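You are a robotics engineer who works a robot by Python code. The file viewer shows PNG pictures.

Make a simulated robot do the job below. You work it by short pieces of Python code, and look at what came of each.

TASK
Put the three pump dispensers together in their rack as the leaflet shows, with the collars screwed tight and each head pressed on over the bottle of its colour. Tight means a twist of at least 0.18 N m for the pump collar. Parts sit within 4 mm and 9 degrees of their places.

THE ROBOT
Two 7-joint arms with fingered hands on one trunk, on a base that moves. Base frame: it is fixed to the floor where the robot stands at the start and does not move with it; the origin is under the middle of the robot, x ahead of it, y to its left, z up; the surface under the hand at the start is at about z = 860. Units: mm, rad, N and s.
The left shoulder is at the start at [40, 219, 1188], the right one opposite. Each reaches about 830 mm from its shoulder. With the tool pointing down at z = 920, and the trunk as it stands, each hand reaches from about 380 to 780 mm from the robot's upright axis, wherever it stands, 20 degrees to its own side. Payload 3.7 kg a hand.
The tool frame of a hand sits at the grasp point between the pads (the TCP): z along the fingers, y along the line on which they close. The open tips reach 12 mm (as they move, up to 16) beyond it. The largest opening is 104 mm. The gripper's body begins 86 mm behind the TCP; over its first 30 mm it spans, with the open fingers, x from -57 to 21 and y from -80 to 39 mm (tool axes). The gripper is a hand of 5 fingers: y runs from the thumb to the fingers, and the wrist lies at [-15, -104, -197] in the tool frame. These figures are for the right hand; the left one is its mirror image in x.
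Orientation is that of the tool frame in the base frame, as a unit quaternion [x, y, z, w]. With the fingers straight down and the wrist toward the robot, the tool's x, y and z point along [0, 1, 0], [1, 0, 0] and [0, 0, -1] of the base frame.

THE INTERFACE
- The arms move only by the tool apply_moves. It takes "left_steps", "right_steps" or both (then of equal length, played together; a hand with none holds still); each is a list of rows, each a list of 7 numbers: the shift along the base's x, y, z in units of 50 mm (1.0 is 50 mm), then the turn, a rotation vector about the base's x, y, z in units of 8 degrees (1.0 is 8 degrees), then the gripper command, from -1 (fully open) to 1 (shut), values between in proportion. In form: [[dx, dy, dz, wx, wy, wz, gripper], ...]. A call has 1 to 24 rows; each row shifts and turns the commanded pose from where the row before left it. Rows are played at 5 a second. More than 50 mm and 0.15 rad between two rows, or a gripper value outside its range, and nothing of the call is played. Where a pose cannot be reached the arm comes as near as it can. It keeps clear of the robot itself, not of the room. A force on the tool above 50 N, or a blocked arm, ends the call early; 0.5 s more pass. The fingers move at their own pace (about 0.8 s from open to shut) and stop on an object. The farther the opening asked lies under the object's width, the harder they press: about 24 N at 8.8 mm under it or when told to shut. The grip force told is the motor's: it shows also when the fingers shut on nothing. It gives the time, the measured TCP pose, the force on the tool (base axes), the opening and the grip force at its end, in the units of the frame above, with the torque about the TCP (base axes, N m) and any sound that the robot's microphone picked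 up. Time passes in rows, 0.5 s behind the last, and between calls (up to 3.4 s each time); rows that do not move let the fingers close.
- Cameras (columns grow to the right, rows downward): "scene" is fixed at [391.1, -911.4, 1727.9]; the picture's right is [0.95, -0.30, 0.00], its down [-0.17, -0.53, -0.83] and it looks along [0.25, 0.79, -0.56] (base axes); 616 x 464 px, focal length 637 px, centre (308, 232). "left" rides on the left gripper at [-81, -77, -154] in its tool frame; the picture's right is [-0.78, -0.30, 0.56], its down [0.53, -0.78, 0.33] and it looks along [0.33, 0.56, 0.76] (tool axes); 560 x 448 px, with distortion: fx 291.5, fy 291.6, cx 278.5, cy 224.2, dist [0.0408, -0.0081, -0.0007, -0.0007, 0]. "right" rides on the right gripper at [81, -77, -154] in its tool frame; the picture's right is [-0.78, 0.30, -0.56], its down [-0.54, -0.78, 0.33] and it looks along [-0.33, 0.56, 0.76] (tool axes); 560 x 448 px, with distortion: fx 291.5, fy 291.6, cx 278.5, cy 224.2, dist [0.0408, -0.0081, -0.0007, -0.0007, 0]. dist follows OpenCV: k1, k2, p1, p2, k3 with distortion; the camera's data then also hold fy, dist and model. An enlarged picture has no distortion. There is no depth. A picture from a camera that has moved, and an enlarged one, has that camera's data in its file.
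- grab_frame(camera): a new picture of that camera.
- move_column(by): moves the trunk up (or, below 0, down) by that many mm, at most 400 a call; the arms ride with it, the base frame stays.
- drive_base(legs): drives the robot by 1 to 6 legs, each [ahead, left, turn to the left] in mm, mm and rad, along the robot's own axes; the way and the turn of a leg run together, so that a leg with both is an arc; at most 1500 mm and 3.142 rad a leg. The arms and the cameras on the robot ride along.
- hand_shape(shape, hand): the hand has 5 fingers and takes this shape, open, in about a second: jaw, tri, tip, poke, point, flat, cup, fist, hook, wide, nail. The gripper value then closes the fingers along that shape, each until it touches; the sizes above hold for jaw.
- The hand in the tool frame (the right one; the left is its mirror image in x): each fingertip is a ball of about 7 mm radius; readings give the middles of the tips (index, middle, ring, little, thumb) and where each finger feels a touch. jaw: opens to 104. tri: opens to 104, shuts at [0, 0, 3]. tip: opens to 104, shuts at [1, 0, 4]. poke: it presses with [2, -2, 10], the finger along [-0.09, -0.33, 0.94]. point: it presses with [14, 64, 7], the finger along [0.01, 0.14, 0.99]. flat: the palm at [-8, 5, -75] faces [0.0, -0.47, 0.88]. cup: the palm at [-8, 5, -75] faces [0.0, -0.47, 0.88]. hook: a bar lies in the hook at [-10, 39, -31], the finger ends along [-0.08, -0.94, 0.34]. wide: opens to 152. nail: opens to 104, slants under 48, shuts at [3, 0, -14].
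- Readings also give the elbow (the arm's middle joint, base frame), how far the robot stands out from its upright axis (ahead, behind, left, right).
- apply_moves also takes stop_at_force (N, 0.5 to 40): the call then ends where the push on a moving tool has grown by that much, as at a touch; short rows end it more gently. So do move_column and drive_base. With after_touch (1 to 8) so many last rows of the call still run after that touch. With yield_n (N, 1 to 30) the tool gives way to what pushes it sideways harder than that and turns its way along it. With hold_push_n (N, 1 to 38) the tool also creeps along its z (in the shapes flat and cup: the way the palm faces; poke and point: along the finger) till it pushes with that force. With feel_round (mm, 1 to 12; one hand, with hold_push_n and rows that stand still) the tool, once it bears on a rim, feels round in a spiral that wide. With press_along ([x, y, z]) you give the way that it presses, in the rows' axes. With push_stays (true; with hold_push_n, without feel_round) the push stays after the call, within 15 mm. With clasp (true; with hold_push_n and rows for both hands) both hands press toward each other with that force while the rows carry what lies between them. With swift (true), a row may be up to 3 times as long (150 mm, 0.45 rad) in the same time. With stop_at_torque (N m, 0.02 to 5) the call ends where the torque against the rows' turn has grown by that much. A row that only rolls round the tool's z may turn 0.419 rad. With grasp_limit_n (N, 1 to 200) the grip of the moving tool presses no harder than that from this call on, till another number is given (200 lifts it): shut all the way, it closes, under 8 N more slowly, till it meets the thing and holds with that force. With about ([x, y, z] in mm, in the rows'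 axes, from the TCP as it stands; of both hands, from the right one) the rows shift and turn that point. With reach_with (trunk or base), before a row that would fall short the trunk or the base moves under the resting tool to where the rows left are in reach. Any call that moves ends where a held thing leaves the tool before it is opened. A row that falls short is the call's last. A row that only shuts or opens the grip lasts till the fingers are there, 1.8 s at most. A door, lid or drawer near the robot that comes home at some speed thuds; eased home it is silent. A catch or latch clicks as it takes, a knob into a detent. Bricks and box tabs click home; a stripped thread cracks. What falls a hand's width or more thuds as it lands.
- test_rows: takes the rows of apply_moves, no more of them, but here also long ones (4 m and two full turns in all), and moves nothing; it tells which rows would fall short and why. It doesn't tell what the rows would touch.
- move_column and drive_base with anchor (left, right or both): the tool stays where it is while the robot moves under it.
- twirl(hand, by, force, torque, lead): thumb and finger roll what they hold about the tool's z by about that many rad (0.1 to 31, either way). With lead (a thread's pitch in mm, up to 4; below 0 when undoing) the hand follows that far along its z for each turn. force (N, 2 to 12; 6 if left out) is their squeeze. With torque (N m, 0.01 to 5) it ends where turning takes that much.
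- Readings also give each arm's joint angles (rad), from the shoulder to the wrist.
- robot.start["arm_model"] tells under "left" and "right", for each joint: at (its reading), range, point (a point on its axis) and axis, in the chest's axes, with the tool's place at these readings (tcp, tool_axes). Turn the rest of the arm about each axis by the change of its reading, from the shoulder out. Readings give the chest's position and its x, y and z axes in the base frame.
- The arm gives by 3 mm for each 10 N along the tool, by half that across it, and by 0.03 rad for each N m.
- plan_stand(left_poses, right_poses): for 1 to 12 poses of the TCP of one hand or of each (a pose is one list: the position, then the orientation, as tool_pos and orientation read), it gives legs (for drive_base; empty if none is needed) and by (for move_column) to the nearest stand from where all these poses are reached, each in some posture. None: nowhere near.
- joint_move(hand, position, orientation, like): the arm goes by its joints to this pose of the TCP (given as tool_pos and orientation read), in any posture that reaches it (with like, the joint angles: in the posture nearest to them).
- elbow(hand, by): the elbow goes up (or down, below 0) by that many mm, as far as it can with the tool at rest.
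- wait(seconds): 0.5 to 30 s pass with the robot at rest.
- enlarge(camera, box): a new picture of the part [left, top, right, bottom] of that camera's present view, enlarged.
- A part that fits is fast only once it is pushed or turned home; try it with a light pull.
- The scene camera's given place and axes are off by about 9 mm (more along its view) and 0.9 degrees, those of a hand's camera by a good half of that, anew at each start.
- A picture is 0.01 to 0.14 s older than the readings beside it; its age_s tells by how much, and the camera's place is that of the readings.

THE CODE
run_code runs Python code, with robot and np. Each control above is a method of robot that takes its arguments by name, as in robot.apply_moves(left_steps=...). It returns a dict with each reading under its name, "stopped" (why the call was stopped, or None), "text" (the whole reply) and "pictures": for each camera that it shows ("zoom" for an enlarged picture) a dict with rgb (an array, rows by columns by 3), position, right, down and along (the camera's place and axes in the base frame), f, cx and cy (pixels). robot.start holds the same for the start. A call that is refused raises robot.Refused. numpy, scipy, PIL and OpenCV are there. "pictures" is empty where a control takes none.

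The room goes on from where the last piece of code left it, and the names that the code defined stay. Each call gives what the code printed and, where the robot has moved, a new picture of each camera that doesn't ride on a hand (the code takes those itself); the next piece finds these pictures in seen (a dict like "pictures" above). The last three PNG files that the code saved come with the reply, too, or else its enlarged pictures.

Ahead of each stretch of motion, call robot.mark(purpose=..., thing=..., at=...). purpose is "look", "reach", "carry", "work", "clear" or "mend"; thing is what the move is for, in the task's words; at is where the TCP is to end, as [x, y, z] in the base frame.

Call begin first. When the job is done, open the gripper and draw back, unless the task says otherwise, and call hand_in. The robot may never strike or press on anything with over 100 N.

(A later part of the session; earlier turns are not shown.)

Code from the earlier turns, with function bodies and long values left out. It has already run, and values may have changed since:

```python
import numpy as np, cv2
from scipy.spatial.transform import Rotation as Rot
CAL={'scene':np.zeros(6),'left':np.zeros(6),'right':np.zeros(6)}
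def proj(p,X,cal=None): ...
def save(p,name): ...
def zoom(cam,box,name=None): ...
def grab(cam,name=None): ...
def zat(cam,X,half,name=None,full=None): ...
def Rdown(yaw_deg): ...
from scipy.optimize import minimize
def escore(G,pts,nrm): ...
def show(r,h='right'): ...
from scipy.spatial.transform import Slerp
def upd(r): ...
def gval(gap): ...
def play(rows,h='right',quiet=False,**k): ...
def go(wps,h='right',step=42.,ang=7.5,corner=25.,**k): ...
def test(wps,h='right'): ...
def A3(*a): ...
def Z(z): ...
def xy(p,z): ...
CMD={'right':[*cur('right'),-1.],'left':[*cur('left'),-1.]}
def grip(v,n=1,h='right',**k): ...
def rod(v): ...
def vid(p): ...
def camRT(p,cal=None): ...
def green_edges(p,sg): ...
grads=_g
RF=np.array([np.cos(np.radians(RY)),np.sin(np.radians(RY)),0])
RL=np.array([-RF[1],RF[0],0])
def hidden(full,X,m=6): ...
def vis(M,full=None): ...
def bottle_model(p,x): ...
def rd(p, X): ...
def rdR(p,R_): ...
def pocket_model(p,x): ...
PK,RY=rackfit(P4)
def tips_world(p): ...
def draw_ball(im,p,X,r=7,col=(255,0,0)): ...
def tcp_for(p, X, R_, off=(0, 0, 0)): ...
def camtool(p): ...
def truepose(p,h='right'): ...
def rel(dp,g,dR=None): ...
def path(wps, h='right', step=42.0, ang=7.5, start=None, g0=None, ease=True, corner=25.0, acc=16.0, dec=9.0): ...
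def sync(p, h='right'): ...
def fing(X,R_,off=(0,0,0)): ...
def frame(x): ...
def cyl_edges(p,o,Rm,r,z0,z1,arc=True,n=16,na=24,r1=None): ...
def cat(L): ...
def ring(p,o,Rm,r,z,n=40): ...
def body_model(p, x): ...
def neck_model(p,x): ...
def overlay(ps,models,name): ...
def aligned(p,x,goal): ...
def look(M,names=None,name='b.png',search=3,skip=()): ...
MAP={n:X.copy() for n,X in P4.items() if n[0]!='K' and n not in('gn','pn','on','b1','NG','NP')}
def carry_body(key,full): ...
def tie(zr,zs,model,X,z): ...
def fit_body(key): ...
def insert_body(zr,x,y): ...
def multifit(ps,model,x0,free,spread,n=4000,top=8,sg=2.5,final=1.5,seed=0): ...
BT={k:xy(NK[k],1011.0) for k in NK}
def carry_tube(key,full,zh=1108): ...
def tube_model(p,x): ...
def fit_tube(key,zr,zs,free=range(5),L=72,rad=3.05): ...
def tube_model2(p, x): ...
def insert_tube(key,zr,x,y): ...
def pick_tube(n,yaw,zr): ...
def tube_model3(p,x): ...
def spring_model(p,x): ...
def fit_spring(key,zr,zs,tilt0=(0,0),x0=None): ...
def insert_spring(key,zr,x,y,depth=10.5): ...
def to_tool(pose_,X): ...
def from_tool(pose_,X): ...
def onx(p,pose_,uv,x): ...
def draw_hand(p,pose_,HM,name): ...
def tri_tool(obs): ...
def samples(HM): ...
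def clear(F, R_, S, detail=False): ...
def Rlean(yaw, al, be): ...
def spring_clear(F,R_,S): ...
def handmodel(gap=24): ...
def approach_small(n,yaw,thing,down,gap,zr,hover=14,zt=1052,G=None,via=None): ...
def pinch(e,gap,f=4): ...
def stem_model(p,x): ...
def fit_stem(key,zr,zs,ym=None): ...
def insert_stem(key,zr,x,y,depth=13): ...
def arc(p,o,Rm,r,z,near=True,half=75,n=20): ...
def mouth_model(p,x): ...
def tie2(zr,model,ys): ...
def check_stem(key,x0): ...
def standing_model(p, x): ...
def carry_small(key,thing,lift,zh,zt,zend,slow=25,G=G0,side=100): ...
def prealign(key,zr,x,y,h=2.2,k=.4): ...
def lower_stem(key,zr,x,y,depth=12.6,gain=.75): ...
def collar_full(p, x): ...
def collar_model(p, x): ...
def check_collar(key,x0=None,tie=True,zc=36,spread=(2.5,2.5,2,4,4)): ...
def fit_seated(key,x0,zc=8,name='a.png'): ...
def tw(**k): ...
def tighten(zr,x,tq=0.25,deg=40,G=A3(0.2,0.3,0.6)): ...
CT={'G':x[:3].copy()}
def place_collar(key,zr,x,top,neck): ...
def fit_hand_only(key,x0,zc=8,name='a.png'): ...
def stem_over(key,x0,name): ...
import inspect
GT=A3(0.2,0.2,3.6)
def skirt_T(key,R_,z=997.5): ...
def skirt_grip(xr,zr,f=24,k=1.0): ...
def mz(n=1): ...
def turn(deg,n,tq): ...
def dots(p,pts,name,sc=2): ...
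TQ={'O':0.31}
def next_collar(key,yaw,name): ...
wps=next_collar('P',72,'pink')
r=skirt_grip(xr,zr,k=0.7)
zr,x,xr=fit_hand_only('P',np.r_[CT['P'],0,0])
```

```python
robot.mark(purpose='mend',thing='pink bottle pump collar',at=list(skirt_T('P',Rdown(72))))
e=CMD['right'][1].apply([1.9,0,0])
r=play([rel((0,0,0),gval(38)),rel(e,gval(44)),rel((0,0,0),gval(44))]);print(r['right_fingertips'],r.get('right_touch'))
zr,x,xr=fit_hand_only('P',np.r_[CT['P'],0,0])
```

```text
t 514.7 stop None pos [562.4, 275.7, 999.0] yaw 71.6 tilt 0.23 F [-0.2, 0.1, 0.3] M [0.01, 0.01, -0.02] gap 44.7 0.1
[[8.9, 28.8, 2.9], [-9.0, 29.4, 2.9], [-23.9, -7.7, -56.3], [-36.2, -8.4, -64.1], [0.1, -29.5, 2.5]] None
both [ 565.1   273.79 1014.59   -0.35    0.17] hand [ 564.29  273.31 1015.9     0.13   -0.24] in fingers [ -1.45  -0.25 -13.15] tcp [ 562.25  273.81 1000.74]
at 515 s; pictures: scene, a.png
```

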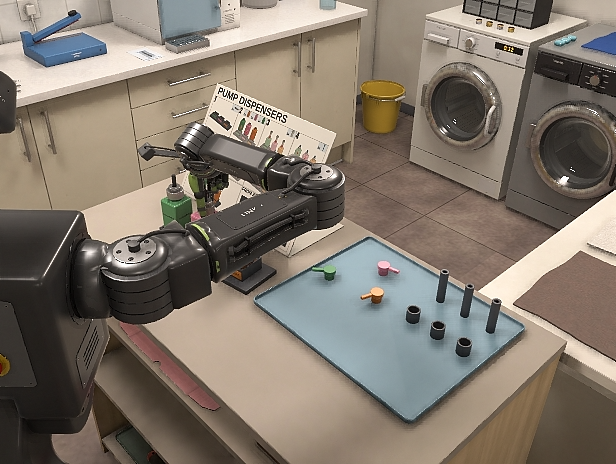

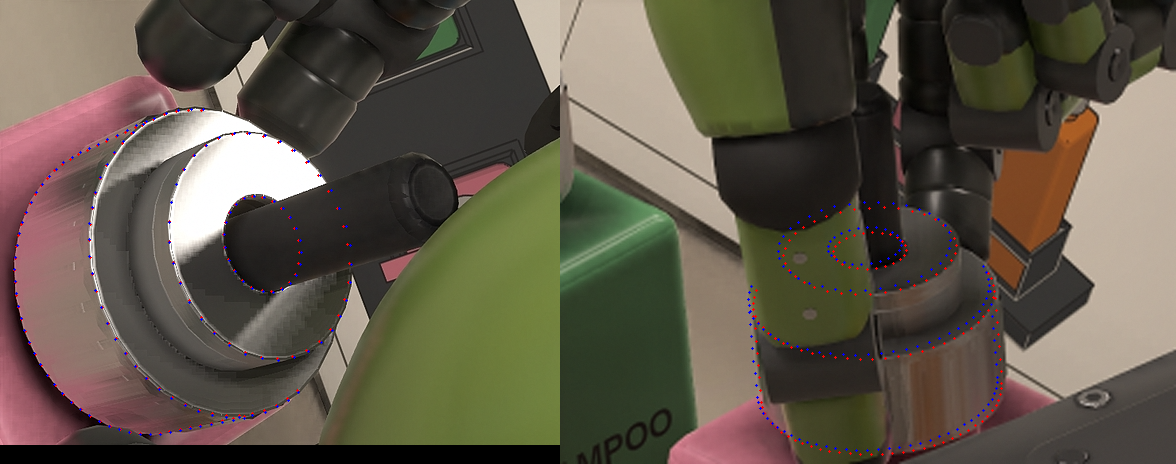

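```python
print(CMD['right'][0])
e=CMD['right'][1].apply([-1.7,-0.3,0])
r=play([rel(e,gval(41)),rel((0,0,0),gval(41))]);print(r['right_fingertips'],r.get('right_touch'))
zr,x,xr=fit_hand_only('P',np.r_[CT['P'],0,0])
q=to_tool(truepose(zr),A3(*xr[:3])-Z(16.5));print(q)
if abs(q[0])<0.9:
    robot.mark(purpose='work',thing='pink bottle pump collar',at=list(skirt_T('P',Rdown(72))))
    r=grip(1,3,grasp_limit_n=24);print(r['right_fingertips'],r.get('right_touch'))
    zr,x,xr=fit_hand_only('P',np.r_[CT['P'],0,0])
```

```text
[560.57 275.64 998.19]
t 515.4 stop None pos [565.2, 274.4, 999.8] yaw 71.6 tilt 0.23 F [-0.3, -0.4, 0.1] M [0.02, 0.04, 0.01] gap 41.3 0.1
[[9.5, 26.8, 3.3], [-9.2, 27.2, 3.7], [-24.9, -6.9, -56.0], [-35.8, -8.0, -62.1], [-0.6, -27.6, 3.0]] None
both [ 564.94  274.93 1013.36   -1.65    1.12] hand [ 563.1   274.21 1015.57   -0.11   -0.22] in fingers [  0.79   0.35 -13.72] tcp [562.98 273.44 999.86]
[0.84 0.37 2.78]
t 517.3 stop None pos [565.5, 274.6, 999.6] yaw 71.6 tilt 0.23 F [-0.1, 0.7, -0.3] M [0.0, 0.0, 0.0] gap 27.8 21.2
[[9.4, 22.3, 4.0], [-7.8, 21.2, 4.3], [-24.4, -5.5, -64.2], [-35.9, -7.0, -68.7], [0.6, -22.3, 3.4]] [[9.3, 17.8, 3.8], [-4.8, 16.3, 3.7], None, None, [0.1, -16.9, 1.4]]
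both [ 564.17  274.85 1013.59   -1.78    0.48] hand [ 562.33  274.16 1015.76   -0.22   -0.43] in fingers [  1.7   -0.18 -14.03] tcp [563.25 273.62 999.73]
at 517 s; pictures: scene, a.png
```

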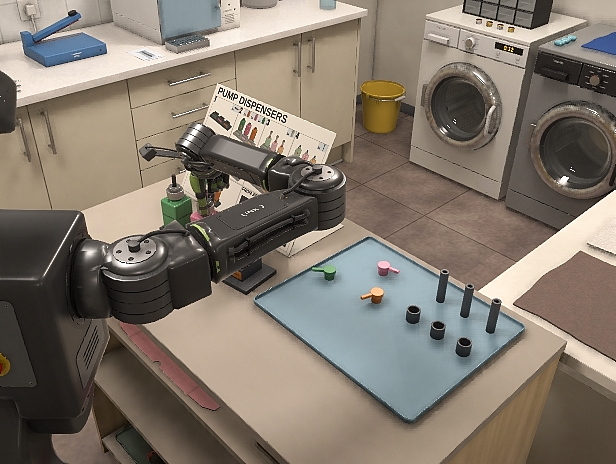

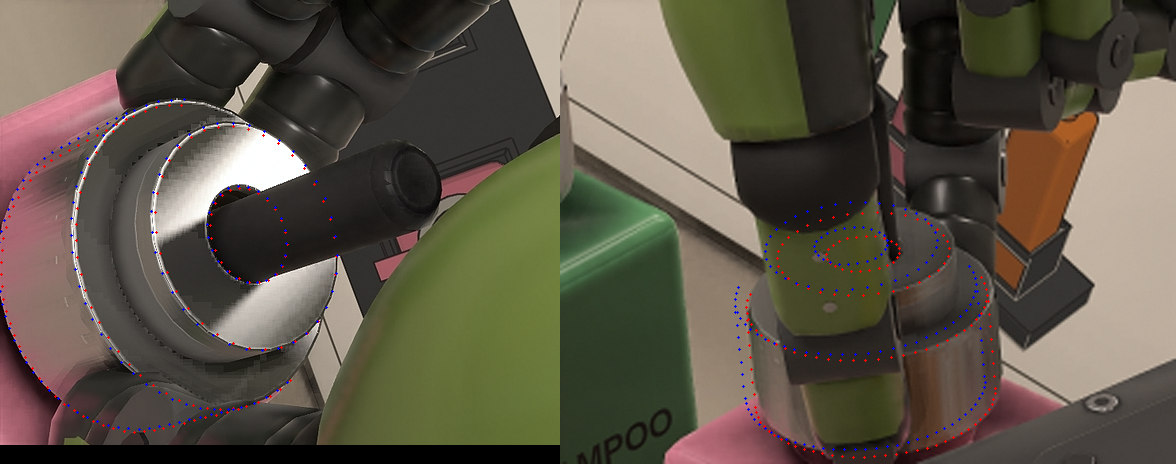

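```python
r=turn(2.5,14,0.24)
r=upd(robot.wait(seconds=0.5));show(r);print(r['right_mean force'],r.get('right_touch'))
p=grab('right');dots(p,[xy(A3(*CT[k]),1043.2) for k in 'GPO']+[CT[k] for k in 'GPO'],'a.png')
```

```text
t 519.7 stop stopped in row 7 (right hand): the torque grew by the amount asked; the commanded pose is now the measured one pos [563.1, 274.8, 999.9] yaw 57.5 tilt 0.36 F [1.1, 1.3, 0.2] M [0.02, -0.06, 0.27] gap 26.4 24.1
touch [[8.7, 16.6, 2.6], [-6.3, 18.2, 4.1], None, None, [-1.0, -17.5, 2.9]] J [1.632, 0.86, -1.625, 1.861, -2.164, 1.36, -1.824] | time: 519.7 | stopped in row 7 (right hand): the torque grew by the amount asked; the commanded pose is now the measured one
t 520.2 stop None pos [563.1, 274.8, 999.9] yaw 57.5 tilt 0.36 F [0.9, 0.6, 0.4] M [0.01, -0.01, 0.28] gap 26.4 24.5
[1.33, 0.97, 0.22] [[8.2, 17.4, 3.3], [-5.9, 18.2, 3.9], None, None, [-1.0, -16.9, 2.9]]
at 520 s; pictures: scene, a.png
```

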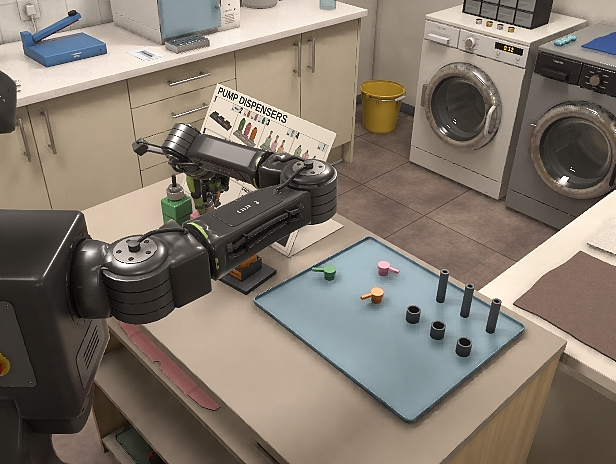

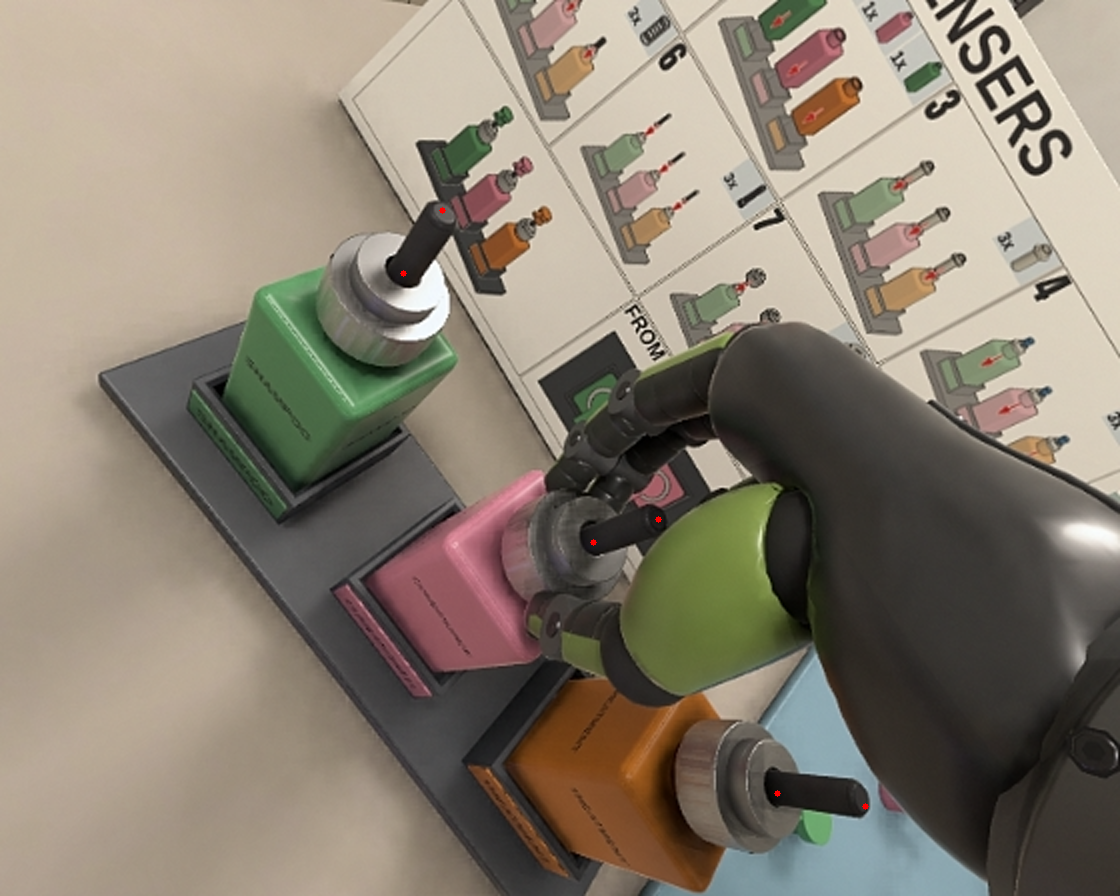

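```python
TQ['P']=0.28
wps=next_collar('G',74,'green')
robot.mark(purpose='clear',thing='pink bottle pump collar',at=list(xy(CMD['right'][0],1064)))
r=grip(gval(54));print(r.get('right_touch'))
robot.mark(purpose='reach',thing='green bottle pump collar',at=list(skirt_T('G',Rdown(74))))
r=go(wps,corner=10);print(r['right_fingertips'],r.get('right_touch'),CMD['right'][0])
zr,x,xr=fit_hand_only('G',np.r_[CT['G'],0,0])
```

```text
every row is in reach
right fingertips at the last pose, as now bent (base frame): [[526.0, 373.0, 996.0], [534.0, 358.0, 994.0], [517.0, 332.0, 1063.0], [520.0, 320.0, 1068.0], [491.0, 346.0, 995.0]]
None
t 521.7 stop None pos [562.8, 274.8, 999.8] yaw 57.0 tilt 0.11 F [-0.7, 0.7, 0.5] M [0.04, 0.05, 0.0] gap 54.0 0.0
None
t 524.2 stop None pos [510.0, 356.0, 1011.2] yaw 73.7 tilt 0.23 F [0.9, 0.1, 0.3] M [0.0, -0.01, -0.01] gap 52.2 0.1
[[9.1, 32.9, 4.0], [-9.6, 33.9, 4.0], [-24.1, -7.5, -55.4], [-36.3, -7.7, -62.1], [0.0, -34.3, 3.5]] None [ 510.25  358.35 1011.1 ]
both [ 510.73  358.53 1013.69   -1.25    1.71] hand [ 510.84  358.5  1013.38   -0.83    1.68] in fingers [-0.99  1.93 -0.3 ] tcp [ 508.56  356.74 1011.09]
at 524 s; pictures: scene, a.png
```

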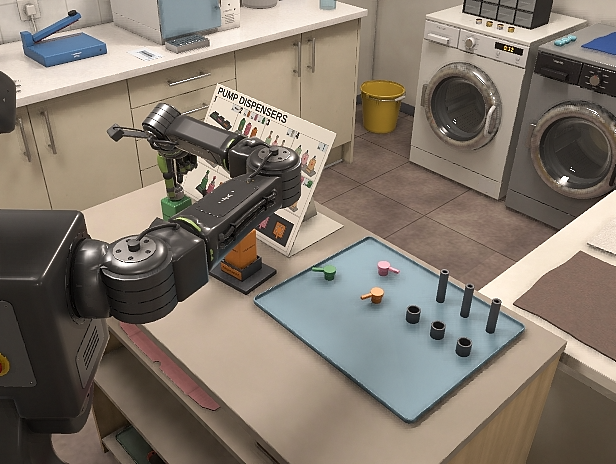

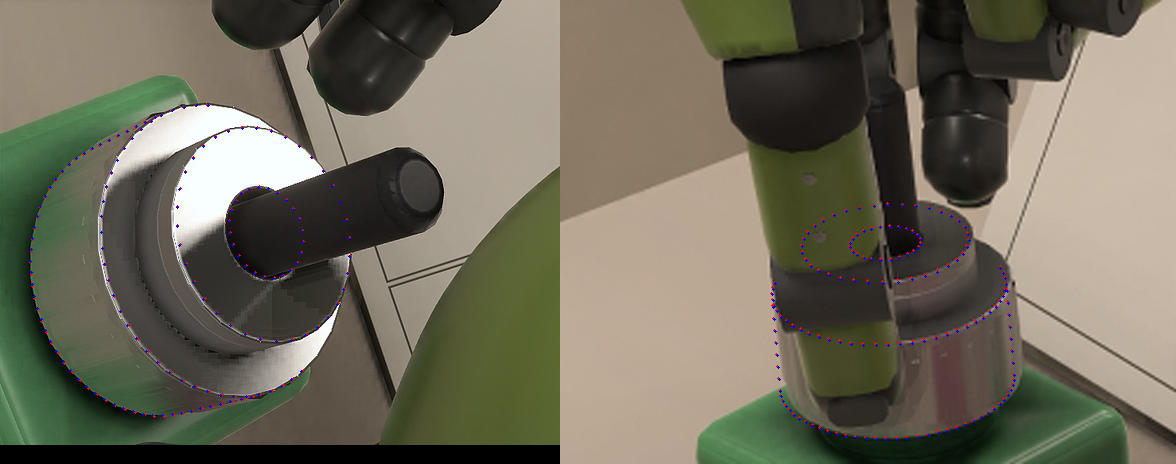

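```python
pz=truepose(zr);q=to_tool(pz,A3(*xr[:3])-Z(16.5));e=pz[1].apply(q-GT);e[:2]*=.7;print(e)
r=play([rel(e*.6,gval(48)),rel(e*.4,gval(42)),rel((0,0,0),gval(42))]);print(r['right_fingertips'],r.get('right_touch'))
zr,x,xr=fit_hand_only('G',np.r_[CT['G'],0,0])
q=to_tool(truepose(zr),A3(*xr[:3])-Z(16.5));print(q)
if abs(q[0])<0.9 and abs(q[1])<1.6:
    robot.mark(purpose='work',thing='green bottle pump collar',at=list(skirt_T('G',Rdown(74))))
    r=grip(1,3,grasp_limit_n=24);print(r['right_fingertips'],r.get('right_touch'))
    zr,x,xr=fit_hand_only('G',np.r_[CT['G'],0,0])
```

```text
[  1.15   0.92 -12.61]
t 525.3 stop None pos [511.7, 358.2, 998.2] yaw 73.7 tilt 0.23 F [0.4, -0.9, -0.4] M [0.03, 0.0, -0.03] gap 41.2 0.1
[[8.0, 28.0, 4.3], [-8.9, 26.4, 3.8], [-24.1, -7.5, -55.4], [-37.0, -8.0, -62.0], [0.0, -28.9, 3.4]] None
both [ 510.84  357.72 1014.27   -0.17    0.22] hand [ 510.42  357.47 1014.92   -0.02    0.07] in fingers [  1.06  -0.39 -14.43] tcp [510.7  357.38 998.49]
[ 0.99 -0.4   2.07]
at 525 s; pictures: scene, a.png
```

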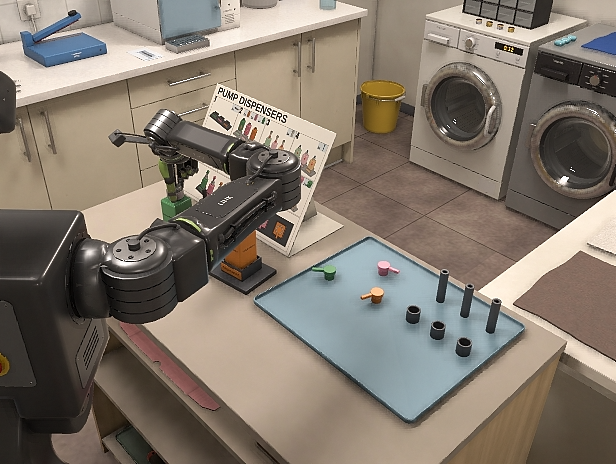

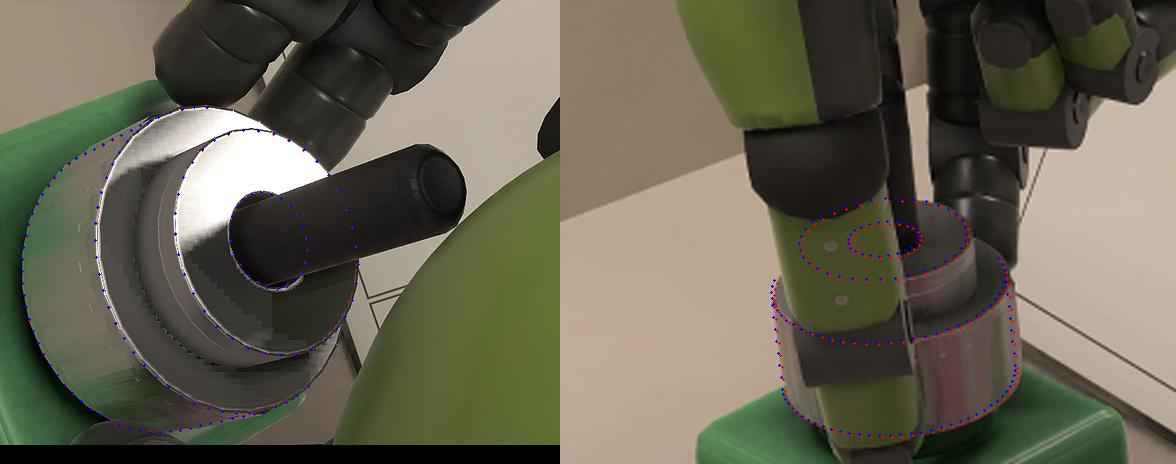

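```python
robot.mark(purpose='work',thing='green bottle pump collar',at=list(skirt_T('G',Rdown(74))))
e=CMD['right'][1].apply([1.1,-0.2,-0.8])
r=play([rel(e,gval(41))]+[rel((0,0,0),1)]*3,grasp_limit_n=24);print(r['right_fingertips'],r.get('right_touch'))
zr,x,xr=fit_hand_only('G',np.r_[CT['G'],0,0])
```

```text
t 526.8 stop None pos [510.3, 358.1, 999.1] yaw 73.8 tilt 0.23 F [0.0, -0.2, -0.2] M [-0.01, 0.01, 0.05] gap 27.5 23.9
[[9.3, 22.5, 4.3], [-10.6, 21.7, 4.4], [-25.4, -6.8, -59.8], [-35.7, -7.3, -66.8], [-0.3, -20.9, 3.0]] [[8.0, 17.9, 2.3], [-7.8, 18.5, 4.1], None, None, [0.8, -16.1, 2.1]]
both [ 509.68  359.6  1013.82   -0.27    0.55] hand [ 508.68  358.9  1015.53   -0.24    0.03] in fingers [  1.84   0.95 -14.53] tcp [509.34 357.3  999.  ]
at 527 s; pictures: scene, a.png
```

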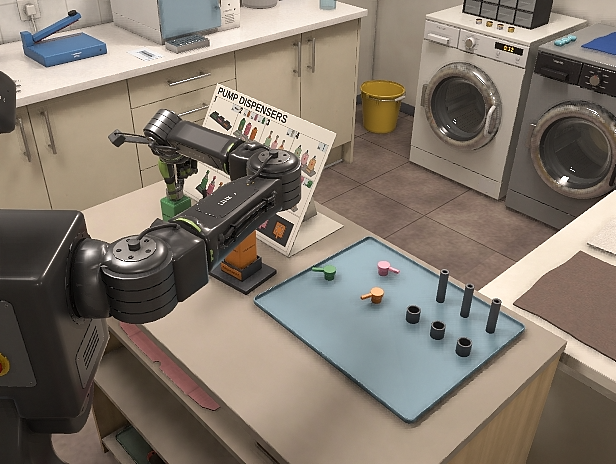

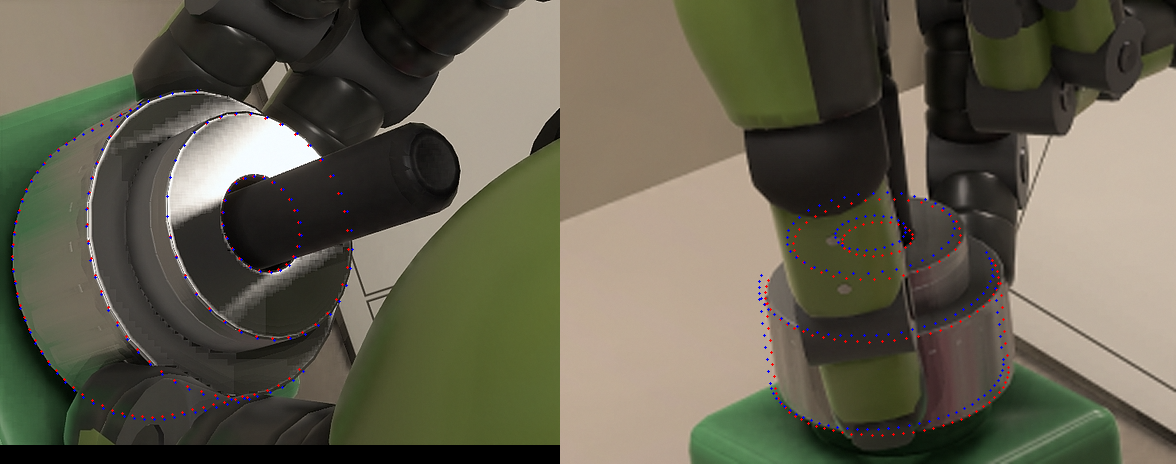

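```python
r=turn(2.5,14,0.24)
r=upd(robot.wait(seconds=0.5));show(r);print(r['right_mean force'],r.get('right_touch'))
p=grab('right');dots(p,[xy(A3(*CT[k]),1043.2) for k in 'GPO']+[CT[k] for k in 'GPO'],'a.png')
```

```text
t 529.0 stop stopped in row 6 (right hand): the torque grew by the amount asked; the commanded pose is now the measured one pos [509.7, 358.4, 999.0] yaw 62.0 tilt 0.11 F [-1.2, -1.6, 1.2] M [-0.01, -0.02, 0.28] gap 26.2 24.2
touch [[6.5, 18.2, 3.0], [-7.9, 18.2, 3.6], None, None, [-0.1, -17.0, 3.5]] J [1.602, 0.569, -1.593, 1.539, -2.145, 1.307, -1.92] | time: 529.0 | stopped in row 6 (right hand): the torque grew by the amount asked; the commanded pose is now the measured one
t 529.5 stop None pos [509.8, 358.4, 999.0] yaw 62.0 tilt 0.26 F [-1.2, -0.8, 0.4] M [-0.03, 0.01, 0.33] gap 26.2 24.1
[-0.41, -1.14, 0.03] [[7.3, 17.7, 2.8], [-7.5, 18.3, 4.2], None, None, [-0.3, -17.4, 3.3]]
at 530 s; pictures: scene, a.png
```

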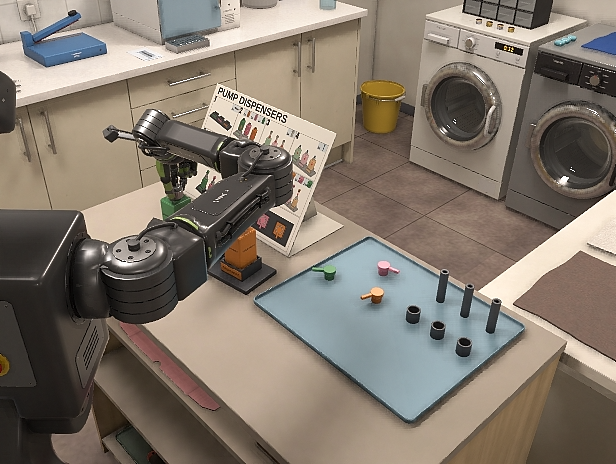

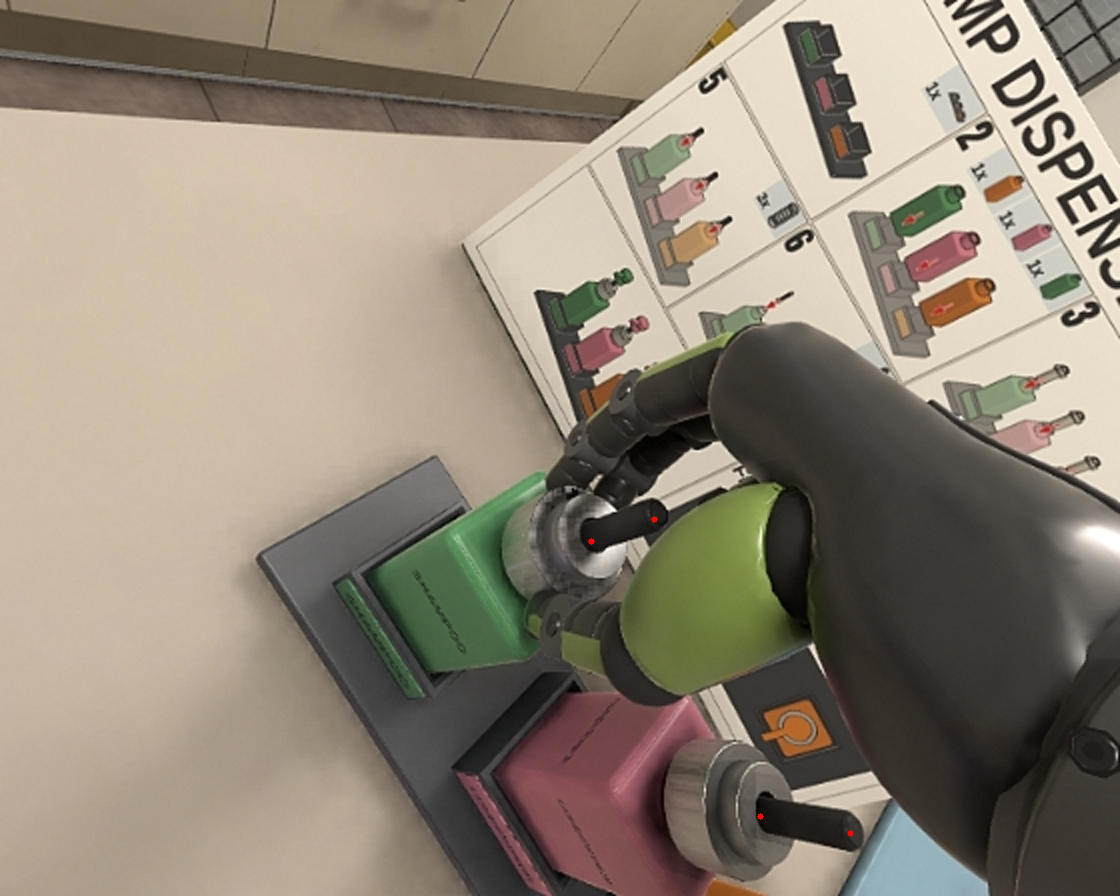

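```python
TQ['G']=0.30
am=robot.start['arm_model']['right'];print(am)
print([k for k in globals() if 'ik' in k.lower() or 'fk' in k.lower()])
```

```text
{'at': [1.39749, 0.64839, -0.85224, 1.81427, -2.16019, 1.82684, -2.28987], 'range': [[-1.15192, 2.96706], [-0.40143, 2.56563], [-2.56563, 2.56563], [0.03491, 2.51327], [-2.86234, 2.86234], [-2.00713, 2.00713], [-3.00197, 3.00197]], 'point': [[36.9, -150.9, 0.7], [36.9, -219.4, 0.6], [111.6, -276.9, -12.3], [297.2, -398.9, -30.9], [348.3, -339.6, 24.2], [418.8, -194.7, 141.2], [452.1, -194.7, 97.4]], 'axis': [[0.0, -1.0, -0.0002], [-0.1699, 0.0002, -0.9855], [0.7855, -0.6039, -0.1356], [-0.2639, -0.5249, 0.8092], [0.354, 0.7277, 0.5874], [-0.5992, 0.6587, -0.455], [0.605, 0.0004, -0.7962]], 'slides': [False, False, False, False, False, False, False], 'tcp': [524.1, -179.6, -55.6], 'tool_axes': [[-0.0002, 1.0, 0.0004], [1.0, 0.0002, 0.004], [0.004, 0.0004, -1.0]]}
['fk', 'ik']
at 530 s; pictures: none, as the robot has not moved
```

```python
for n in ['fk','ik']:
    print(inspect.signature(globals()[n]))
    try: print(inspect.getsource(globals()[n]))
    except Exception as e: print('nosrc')
q_now=np.array(r['right_joint angles']);CP=np.array(r['chest position']);CA=np.array(r['chest axes']).T
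AT=np.array(am['at']);RG=np.array(am['range']);PT=np.array(am['point']);AX=np.array(am['axis']);AX/=np.linalg.norm(AX,axis=1)[:,None]
def FK(q,dz=0):
    Rm=np.eye(3);t=np.zeros(3);pts=[]
    for i in range(7):
        pts.append(Rm@PT[i]+t)
        Ri=Rot.from_rotvec(AX[i]*(q[i]-AT[i])).as_matrix()
        t=t+Rm@(PT[i]-Ri@PT[i]);Rm=Rm@Ri
    P=CP+Z(dz)+CA@(Rm@np.array(am['tcp'])+t);Rt=CA@Rm@np.array(am['tool_axes']).T
    return P,Rt,[CP+Z(dz)+CA@a for a in pts]
print(FK(q_now)[:2],r['right_tool_pos'],Rot.from_quat(r['right_orientation']).as_matrix(),r['right_elbow'],FK(q_now)[2])
```

```text
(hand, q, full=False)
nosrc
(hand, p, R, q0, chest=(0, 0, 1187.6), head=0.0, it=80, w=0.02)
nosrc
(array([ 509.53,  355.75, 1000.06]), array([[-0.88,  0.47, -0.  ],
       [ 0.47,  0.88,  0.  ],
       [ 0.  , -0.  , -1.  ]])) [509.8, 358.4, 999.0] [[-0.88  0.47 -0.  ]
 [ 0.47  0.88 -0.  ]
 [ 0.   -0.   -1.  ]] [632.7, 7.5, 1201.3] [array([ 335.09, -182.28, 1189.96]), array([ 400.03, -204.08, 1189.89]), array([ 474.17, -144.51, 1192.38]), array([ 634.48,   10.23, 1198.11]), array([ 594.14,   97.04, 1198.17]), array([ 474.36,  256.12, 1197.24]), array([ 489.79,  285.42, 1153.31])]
at 530 s; pictures: none, as the robot has not moved
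```

```python
from scipy.optimize import least_squares
def IK(P,R_,q0,dz=0,m=0.04,w=0.3):
    Rg=R_.as_matrix()
    def f(q):
        p,Rt,_=FK(q,dz);return np.r_[p-P,300*Rot.from_matrix(Rt@Rg.T).as_rotvec(),w*(q-q0)]
    s=least_squares(f,np.clip(q0,RG[:,0]+m+1e-3,RG[:,1]-m-1e-3),bounds=(RG[:,0]+m,RG[:,1]-m),max_nfev=60)
    return s.x,np.linalg.norm(s.fun[:6])
np.set_printoptions(linewidth=160)
for nm,P in [('ph',A3(920.5,95.5,890)),('P',A3(564,275,1045))]:
    q0,_=IK(P,Rdown(30 if nm=='ph' else 60),q_now)
    for sg in (1,-1):
        q=q0.copy()
        for k in range(0,14):
            yw=(30 if nm=='ph' else 60)+sg*10*k
            q,e=IK(P,Rdown(yw),q);print(nm,yw,np.round(q,2),round(e,1),'elbow',np.round(FK(q)[2][3]))
            if e>5:break
```

```text
ph 30 [ 1.41  1.36 -1.71  1.32 -2.07  0.81 -2.18] 0.0 elbow [ 717. -223. 1173.]
ph 40 [ 1.4   1.38 -1.71  1.29 -1.92  0.71 -2.46] 0.0 elbow [ 716. -230. 1174.]
ph 50 [ 1.38  1.39 -1.69  1.24 -1.71  0.64 -2.8 ] 0.0 elbow [ 716. -232. 1173.]
ph 60 [ 1.73  1.39 -2.13  1.28 -1.57  0.54 -2.96] 19.3 elbow [ 716. -233. 1191.]
ph 30 [ 1.41  1.36 -1.71  1.32 -2.07  0.81 -2.18] 0.0 elbow [ 717. -223. 1173.]
ph 20 [ 1.41  1.33 -1.71  1.33 -2.16  0.93 -1.96] 0.0 elbow [ 717. -213. 1172.]
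ph 10 [ 1.41  1.29 -1.71  1.31 -2.2   1.05 -1.78] 0.0 elbow [ 717. -199. 1170.]
ph 0 [ 1.42  1.24 -1.71  1.27 -2.21  1.17 -1.63] 0.0 elbow [ 716. -183. 1168.]
ph -10 [ 1.42  1.18 -1.7   1.21 -2.2   1.28 -1.49] 0.0 elbow [ 715. -165. 1166.]
ph -20 [ 1.42  1.12 -1.7   1.13 -2.18  1.38 -1.38] 0.0 elbow [ 711. -146. 1163.]
ph -30 [ 1.41  1.05 -1.69  1.03 -2.15  1.47 -1.28] 0.0 elbow [ 706. -125. 1160.]
ph -40 [ 1.41  0.97 -1.67  0.89 -2.11  1.54 -1.2 ] 0.0 elbow [ 699. -102. 1156.]
ph -50 [ 1.4   0.88 -1.65  0.72 -2.07  1.61 -1.14] 0.0 elbow [ 688.  -76. 1151.]
ph -60 [ 1.39  0.75 -1.64  0.45 -2.04  1.65 -1.12] 0.0 elbow [ 669.  -41. 1144.]
ph -70 [ 1.39  0.61 -1.74  0.13 -1.91  1.65 -1.13] 8.2 elbow [ 641.   -3. 1137.]
P 60 [ 1.69  0.86 -1.55  1.83 -2.07  1.4  -1.94] 0.0 elbow [ 686.  -67. 1216.]
P 70 [ 1.68  0.9  -1.54  1.83 -2.01  1.3  -2.14] 0.0 elbow [ 691.  -79. 1213.]
P 80 [ 1.72  0.94 -1.59  1.8  -1.91  1.17 -2.34] 0.0 elbow [ 695.  -90. 1219.]
P 90 [ 1.71  0.96 -1.58  1.77 -1.8   1.09 -2.59] 0.0 elbow [ 698.  -97. 1216.]
P 100 [ 1.75  0.97 -1.64  1.71 -1.64  1.   -2.85] 0.0 elbow [ 698. -100. 1223.]
P 110 [ 1.8   0.97 -1.72  1.74 -1.57  0.95 -2.96] 23.1 elbow [ 698. -101. 1232.]
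P 60 [ 1.69  0.86 -1.55  1.83 -2.07  1.4  -1.94] 0.0 elbow [ 686.  -67. 1216.]
P 50 [ 1.69  0.81 -1.56  1.82 -2.1   1.52 -1.76] 0.0 elbow [ 678.  -53. 1219.]
P 40 [ 1.7   0.75 -1.57  1.78 -2.11  1.63 -1.6 ] 0.0 elbow [ 669.  -38. 1221.]
P 30 [ 1.7   0.69 -1.58  1.74 -2.1   1.74 -1.45] 0.0 elbow [ 659.  -23. 1223.]
P 20 [ 1.7   0.64 -1.58  1.68 -2.08  1.84 -1.31] 0.0 elbow [ 648.   -8. 1223.]
P 10 [ 1.69  0.58 -1.57  1.6  -2.06  1.93 -1.17] 0.0 elbow [ 636.    6. 1223.]
P 0 [ 1.73  0.53 -1.64  1.52 -1.97  1.97 -1.02] 0.0 elbow [ 624.   17. 1234.]
P -10 [ 1.8   0.47 -1.75  1.42 -1.84  1.97 -0.88] 0.0 elbow [ 609.   27. 1252.]
P -20 [ 1.84  0.4  -1.85  1.32 -1.71  1.97 -0.75] 0.0 elbow [ 594.   36. 1265.]
P -30 [ 1.88  0.34 -1.95  1.21 -1.57  1.97 -0.64] 0.0 elbow [ 578.   45. 1275.]
P -40 [ 1.9   0.28 -2.05  1.09 -1.43  1.97 -0.54] 0.0 elbow [ 562.   53. 1282.]
P -50 [ 1.92  0.22 -2.16  0.97 -1.27  1.97 -0.46] 0.0 elbow [ 545.   62. 1287.]
P -60 [ 1.93  0.15 -2.3   0.84 -1.09  1.97 -0.4 ] 0.0 elbow [ 527.   70. 1289.]
P -70 [ 1.94  0.07 -2.52  0.71 -0.84  1.97 -0.35] 0.0 elbow [ 507.   78. 1289.]
at 530 s; pictures: none, as the robot has not moved
```

```python
z1=zoom('right',[262,125,342,200],'a.png')
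z2=zoom('scene',[300,245,412,320],'b.png')
```

```text
at 530 s; pictures: a.png, b.png
```

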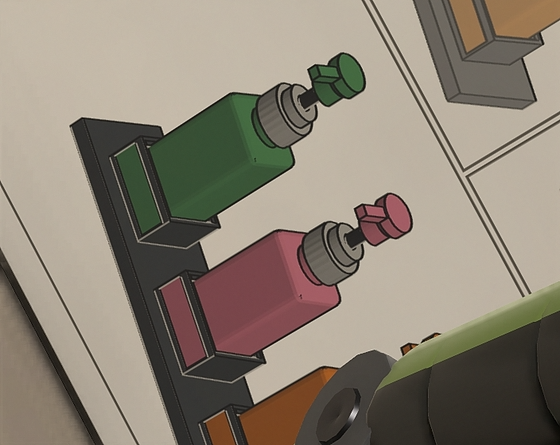

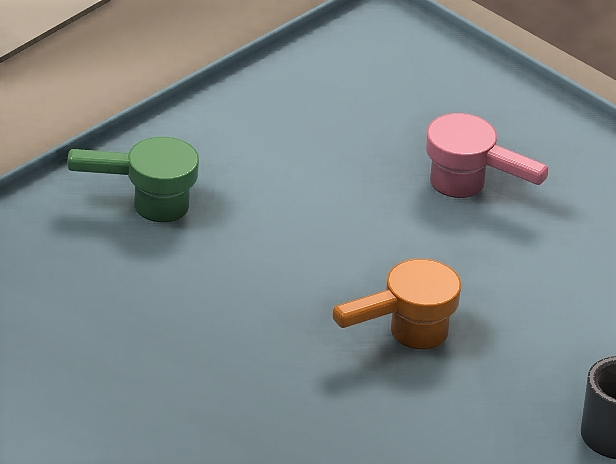

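```python
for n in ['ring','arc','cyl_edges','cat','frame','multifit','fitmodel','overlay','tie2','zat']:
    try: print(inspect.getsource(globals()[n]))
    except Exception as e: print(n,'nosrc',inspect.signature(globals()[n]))
o=ring(z2,A3(*MAP['gh']),Rot.identity(),13.9,0,4);print(type(o),[np.shape(a) for a in o]);print(o)
print({k:MAP[k] for k in ['gh','oh','ph']})
```

```text
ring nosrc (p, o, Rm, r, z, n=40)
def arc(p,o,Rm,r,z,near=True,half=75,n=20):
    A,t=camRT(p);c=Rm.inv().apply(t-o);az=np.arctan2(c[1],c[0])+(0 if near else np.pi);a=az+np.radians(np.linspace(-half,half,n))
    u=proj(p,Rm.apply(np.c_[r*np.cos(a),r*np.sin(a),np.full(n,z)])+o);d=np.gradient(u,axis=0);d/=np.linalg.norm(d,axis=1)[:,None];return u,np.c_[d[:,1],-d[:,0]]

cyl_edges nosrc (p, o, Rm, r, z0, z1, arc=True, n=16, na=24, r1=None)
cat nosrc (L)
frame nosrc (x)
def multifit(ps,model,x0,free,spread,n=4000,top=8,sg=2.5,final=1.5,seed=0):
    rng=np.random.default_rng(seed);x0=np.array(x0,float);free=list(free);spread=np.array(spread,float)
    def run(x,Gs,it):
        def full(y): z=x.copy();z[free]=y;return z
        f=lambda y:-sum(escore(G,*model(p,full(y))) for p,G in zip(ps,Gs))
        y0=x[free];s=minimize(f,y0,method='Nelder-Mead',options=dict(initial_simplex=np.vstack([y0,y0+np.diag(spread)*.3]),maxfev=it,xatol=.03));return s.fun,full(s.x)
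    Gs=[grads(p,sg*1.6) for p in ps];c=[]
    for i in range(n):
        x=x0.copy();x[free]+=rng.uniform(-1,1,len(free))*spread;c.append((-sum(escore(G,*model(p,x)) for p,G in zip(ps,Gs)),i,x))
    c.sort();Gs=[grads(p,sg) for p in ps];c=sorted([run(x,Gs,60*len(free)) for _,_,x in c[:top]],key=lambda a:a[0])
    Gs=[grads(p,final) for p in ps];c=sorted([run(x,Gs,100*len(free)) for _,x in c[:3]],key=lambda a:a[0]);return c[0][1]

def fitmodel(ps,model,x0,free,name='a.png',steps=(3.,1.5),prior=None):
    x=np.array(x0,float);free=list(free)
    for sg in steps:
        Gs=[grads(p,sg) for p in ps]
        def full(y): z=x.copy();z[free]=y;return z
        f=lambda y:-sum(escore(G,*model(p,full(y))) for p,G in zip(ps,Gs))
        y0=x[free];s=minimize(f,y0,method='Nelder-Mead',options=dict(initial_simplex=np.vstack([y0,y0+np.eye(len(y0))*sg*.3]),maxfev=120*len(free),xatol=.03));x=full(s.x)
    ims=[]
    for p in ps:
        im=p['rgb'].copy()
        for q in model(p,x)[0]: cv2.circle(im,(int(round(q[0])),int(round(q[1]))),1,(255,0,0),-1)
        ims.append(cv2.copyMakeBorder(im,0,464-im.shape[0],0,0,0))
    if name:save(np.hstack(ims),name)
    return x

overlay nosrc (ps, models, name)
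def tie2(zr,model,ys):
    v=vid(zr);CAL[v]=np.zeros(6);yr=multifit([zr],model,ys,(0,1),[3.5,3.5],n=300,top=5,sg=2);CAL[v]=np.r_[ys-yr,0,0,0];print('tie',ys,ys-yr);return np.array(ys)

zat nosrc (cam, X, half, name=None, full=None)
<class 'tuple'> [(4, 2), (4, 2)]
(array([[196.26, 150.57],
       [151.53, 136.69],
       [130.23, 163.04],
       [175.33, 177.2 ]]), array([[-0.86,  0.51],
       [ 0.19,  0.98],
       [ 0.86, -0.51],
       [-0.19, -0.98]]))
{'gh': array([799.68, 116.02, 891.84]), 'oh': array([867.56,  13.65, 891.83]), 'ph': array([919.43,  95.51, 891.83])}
at 530 s; pictures: none, as the robot has not moved
```

```python
def seg(p,A,B,n=8):
    u=proj(p,np.linspace(A,B,n));d=u[-1]-u[0];d=d/max(np.linalg.norm(d),1e-6);return u,np.tile([d[1],-d[0]],(n,1))
HG=dict(rd=13.9,td=9.5,rs=10.7,h=24.,L=38.,w=3.8,n0=-1.5,n1=-8.)
def nozzle(p,o,Rm,hd,g):
    Rn=Rm*Rot.from_euler('z',hd,degrees=True);c=Rn.inv().apply(camRT(p)[1]-o);s=np.sign(c[1]);W=lambda *a:o+Rn.apply(a)
    L=[seg(p,W(17,-s*g['w'],g['n0']),W(g['L']-2,-s*g['w'],g['n0']),12),seg(p,W(17,s*g['w'],g['n1']),W(g['L']-2,s*g['w'],g['n1']),12)]
    zt=g['n1'] if c[0]>g['L'] else g['n0']
    L.append(seg(p,W(g['L'],-g['w']+1,zt),W(g['L'],g['w']-1,zt),5))
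    return cat(L)
def head_model(p,x,g=None):
    g=g or HG;o=np.array(x[:3]);Rm=frame(x)
    return cat([ring(p,o,Rm,g['rd']-.3,-.2,36),arc(p,o,Rm,g['rd'],-g['td'],True,85,20),cyl_edges(p,o,Rm,g['rs'],-g['h'],-g['h']+6,n=5,na=20),nozzle(p,o,Rm,x[5],g)])
HX={}
zz=[]
for n,hd in [('gh',156),('oh',189),('ph',-56)]:
    z_=zat('scene',MAP[n]-Z(8),45);zz.append(z_)
    HX[n]=multifit([z_],head_model,np.r_[MAP[n],0,0,hd],(0,1,5),[2,2,6],n=300,top=3);print(n,HX[n])
keys=list(HG);g0=np.array([HG[k] for k in keys])
Gs=[grads(z_,2.0) for z_ in zz]
def f(y):
    g=dict(zip(keys,y[:8]));s=0
    for i,(n,z_,G) in enumerate(zip(['gh','oh','ph'],zz,Gs)):
        x=HX[n].copy();x[[0,1,5]]+=y[8+3*i:11+3*i];s-=escore(G,*head_model(z_,x,g))
    return s
y0=np.r_[g0,np.zeros(9)];s=minimize(f,y0,method='Powell',options=dict(maxfev=3000),bounds=[(a-2.5,a+2.5) for a in y0])
print(dict(zip(keys,s.x[:8].round(2))),s.x[8:],s.fun,f(y0))
ims=[]
for i,(n,z_) in enumerate(zip(['gh','oh','ph'],zz)):
    x=HX[n].copy();x[[0,1,5]]+=s.x[8+3*i:11+3*i];im=z_['rgb'].copy()
    for q in head_model(z_,x,dict(zip(keys,s.x[:8])))[0]: cv2.circle(im,(int(round(q[0])),int(round(q[1]))),1,(255,0,0),-1)
    ims.append(im)
save(np.hstack(ims),'a.png')
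```

```text
gh [799.68 115.92 891.84   0.     0.   154.36]
oh [867.64  13.88 891.83   0.     0.   186.42]
ph [919.18  95.65 891.83   0.     0.   -51.56]
{'rd': np.float64(14.06), 'td': np.float64(7.58), 'rs': np.float64(10.81), 'h': np.float64(24.46), 'L': np.float64(37.51), 'w': np.float64(2.99), 'n0': np.float64(-1.38), 'n1': np.float64(-7.74)} [-0.04  0.28  2.14  0.09  0.14  1.81  0.26  0.25 -1.96] -2.5428624914210243 -2.3393411244550055
at 530 s; pictures: a.png
```

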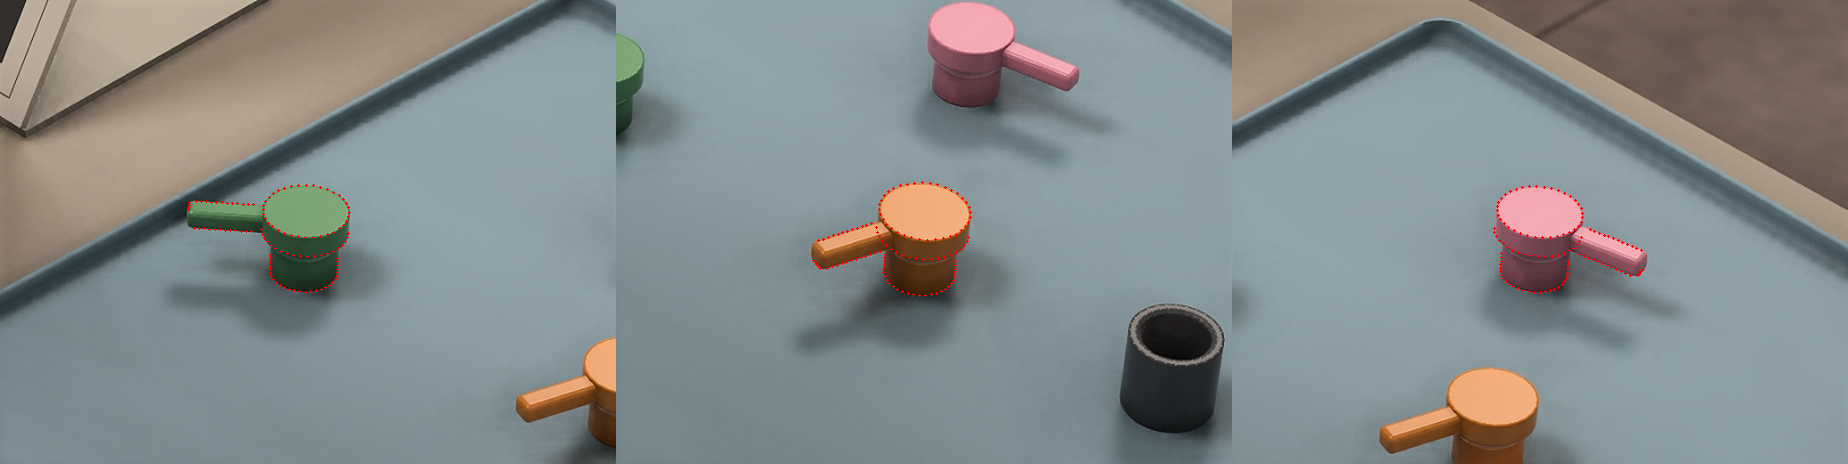

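```python
HG=dict(zip(keys,s.x[:8]));HG.update(rd=14.0,td=7.7,h=24.3)
for i,n in enumerate(['gh','oh','ph']): HX[n][[0,1,5]]+=s.x[8+3*i:11+3*i]
print(HX)
NOZ=RY+180;print(NOZ)
GH=A3(0.2,0.0,3.6)   # finger-frame point that lies on the axis, 3.4 mm under the head's top
def head_T(x,R_): return fing(A3(*x[:3])-Z(3.4),R_,GH)
PRE=lambda z:xy(BT['O'],z)-110*RL+10*RF
sync(grab('right'));T,Rt=CMD['right'][:2]
Ra=Rdown(40.5);Rb=Rdown(40.5+NOZ-HX['gh'][5])
test([(xy(T,1064),Rt,0),(PRE(1064),Rdown(48),0),(head_T(HX['gh'],Ra),Ra,0),(PRE(1085),Rdown(60),0),(xy(BT['G'],1085),Rb,0),(xy(BT['G'],1035),Rb,0)])
Ra=Rdown(48);Rb=Rdown(48+NOZ-360-HX['ph'][5]);print(48+NOZ-360-HX['ph'][5])
test([(xy(T,1064),Rt,0),(PRE(1064),Rdown(48),0),(head_T(HX['ph'],Ra),Ra,0),(PRE(1085),Rdown(0),0),(xy(BT['P'],1085),Rb,0),(xy(BT['P'],1035),Rb,0)])
```

```text
{'gh': array([799.64, 116.2 , 891.84,   0.  ,   0.  , 156.5 ]), 'oh': array([867.73,  14.02, 891.83,   0.  ,   0.  , 188.23]), 'ph': array([919.44,  95.91, 891.83,   0.  ,   0.  , -53.52])}
213.4559763043392
every row is in reach
right fingertips at the last pose, as now bent (base frame): [[497.0, 378.0, 1029.0], [515.0, 380.0, 1029.0], [534.0, 356.0, 1099.0], [546.0, 356.0, 1103.0], [513.0, 335.0, 1030.0]]
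-45.020206933626184
every row is in reach
right fingertips at the last pose, as now bent (base frame): [[586.0, 265.0, 1029.0], [573.0, 252.0, 1029.0], [543.0, 260.0, 1099.0], [534.0, 252.0, 1103.0], [547.0, 288.0, 1030.0]]
at 530 s; pictures: scene
```

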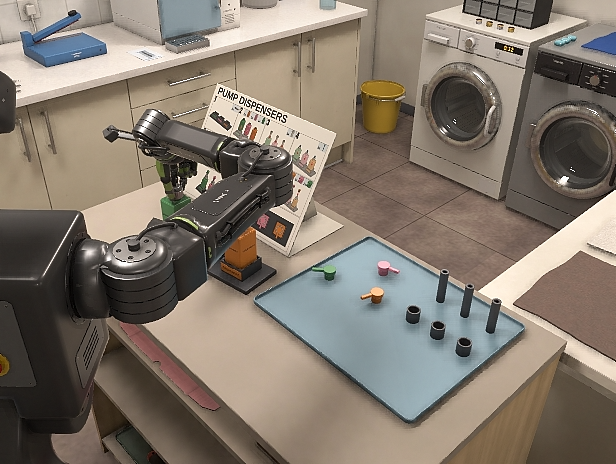

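```python
def head_fit(x0,name='a.png',free=(0,1,2,5),spread=(3,3,1.5,4),scene=True):
    zr=zat('right',A3(*x0[:3])-Z(8),56);CAL[vid(zr)]=np.zeros(6);zs=zat('scene',A3(*x0[:3])-Z(12),48)
    x=multifit([zr],head_model,x0,free,spread,n=900,top=5);pz=truepose(zr)
    overlay([zr,zs],[(head_model,x)],name)
    print('head',x,'in fingers',to_tool(pz,x[:3]),'tcp',pz[0]);return zr,zs,x
def to_head(n,yaw,thing,zt,open_first=None):
    T,Rt=CMD['right'][:2];Ra=Rdown(yaw);Tg=head_T(HX[n],Ra);H=Tg+Z(10);pre=PRE(zt)
    robot.mark(purpose='reach',thing=thing,at=list(Tg))
    f=np.linalg.norm((pre-T)[:2])/(np.linalg.norm((pre-T)[:2])+np.linalg.norm((pre-H)[:2]));d=(H-pre)*[1,1,0];d/=np.linalg.norm(d)
    g=CMD['right'][2]
    wps=[(T+Z(14),Rt,g,14),(xy(T,zt),Rt,g),(pre,Slerp([0,1],Rot.concatenate([Rt,Ra]))(f),gval(44)),(H+Z(45)-14*d,Ra,gval(44)),(H,Ra,gval(44),16)]
    r=go(wps,corner=14);print(r['right_fingertips'],r.get('right_touch'),r['right_joint angles'],CMD['right'][0]);return r
robot.mark(purpose='clear',thing='green bottle pump collar',at=list(xy(CMD['right'][0],1066)))
r=grip(gval(54));print(r.get('right_touch'))
r=to_head('gh',40.5,'green pump head',1066)
zr,zs,x=head_fit(HX['gh'])
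p=grab('right','b.png')
```

```text
t 531.6 stop None pos [509.2, 356.9, 998.9] yaw 61.5 tilt 0.11 F [0.5, -0.7, -0.4] M [-0.01, 0.01, 0.01] gap 53.7 0.0
None
t 536.3 stop None pos [797.8, 114.8, 898.9] yaw 39.9 tilt 0.47 F [-0.3, -0.2, 0.0] M [0.0, 0.0, 0.0] gap 43.0 0.0
[[8.5, 28.7, 3.3], [-9.1, 29.6, 4.2], [-25.1, -7.1, -55.0], [-36.6, -8.6, -62.0], [0.2, -29.9, 3.8]] None [1.377, 1.442, -1.658, 1.78, -2.267, 0.956, -1.969] [799.01 116.32 900.04]
head [798.29 117.09 891.49   0.     0.   154.59] in fingers [0.51 1.14 8.5 ] tcp [797.02 116.22 898.  ]
at 536 s; pictures: scene, a.png, b.png
```

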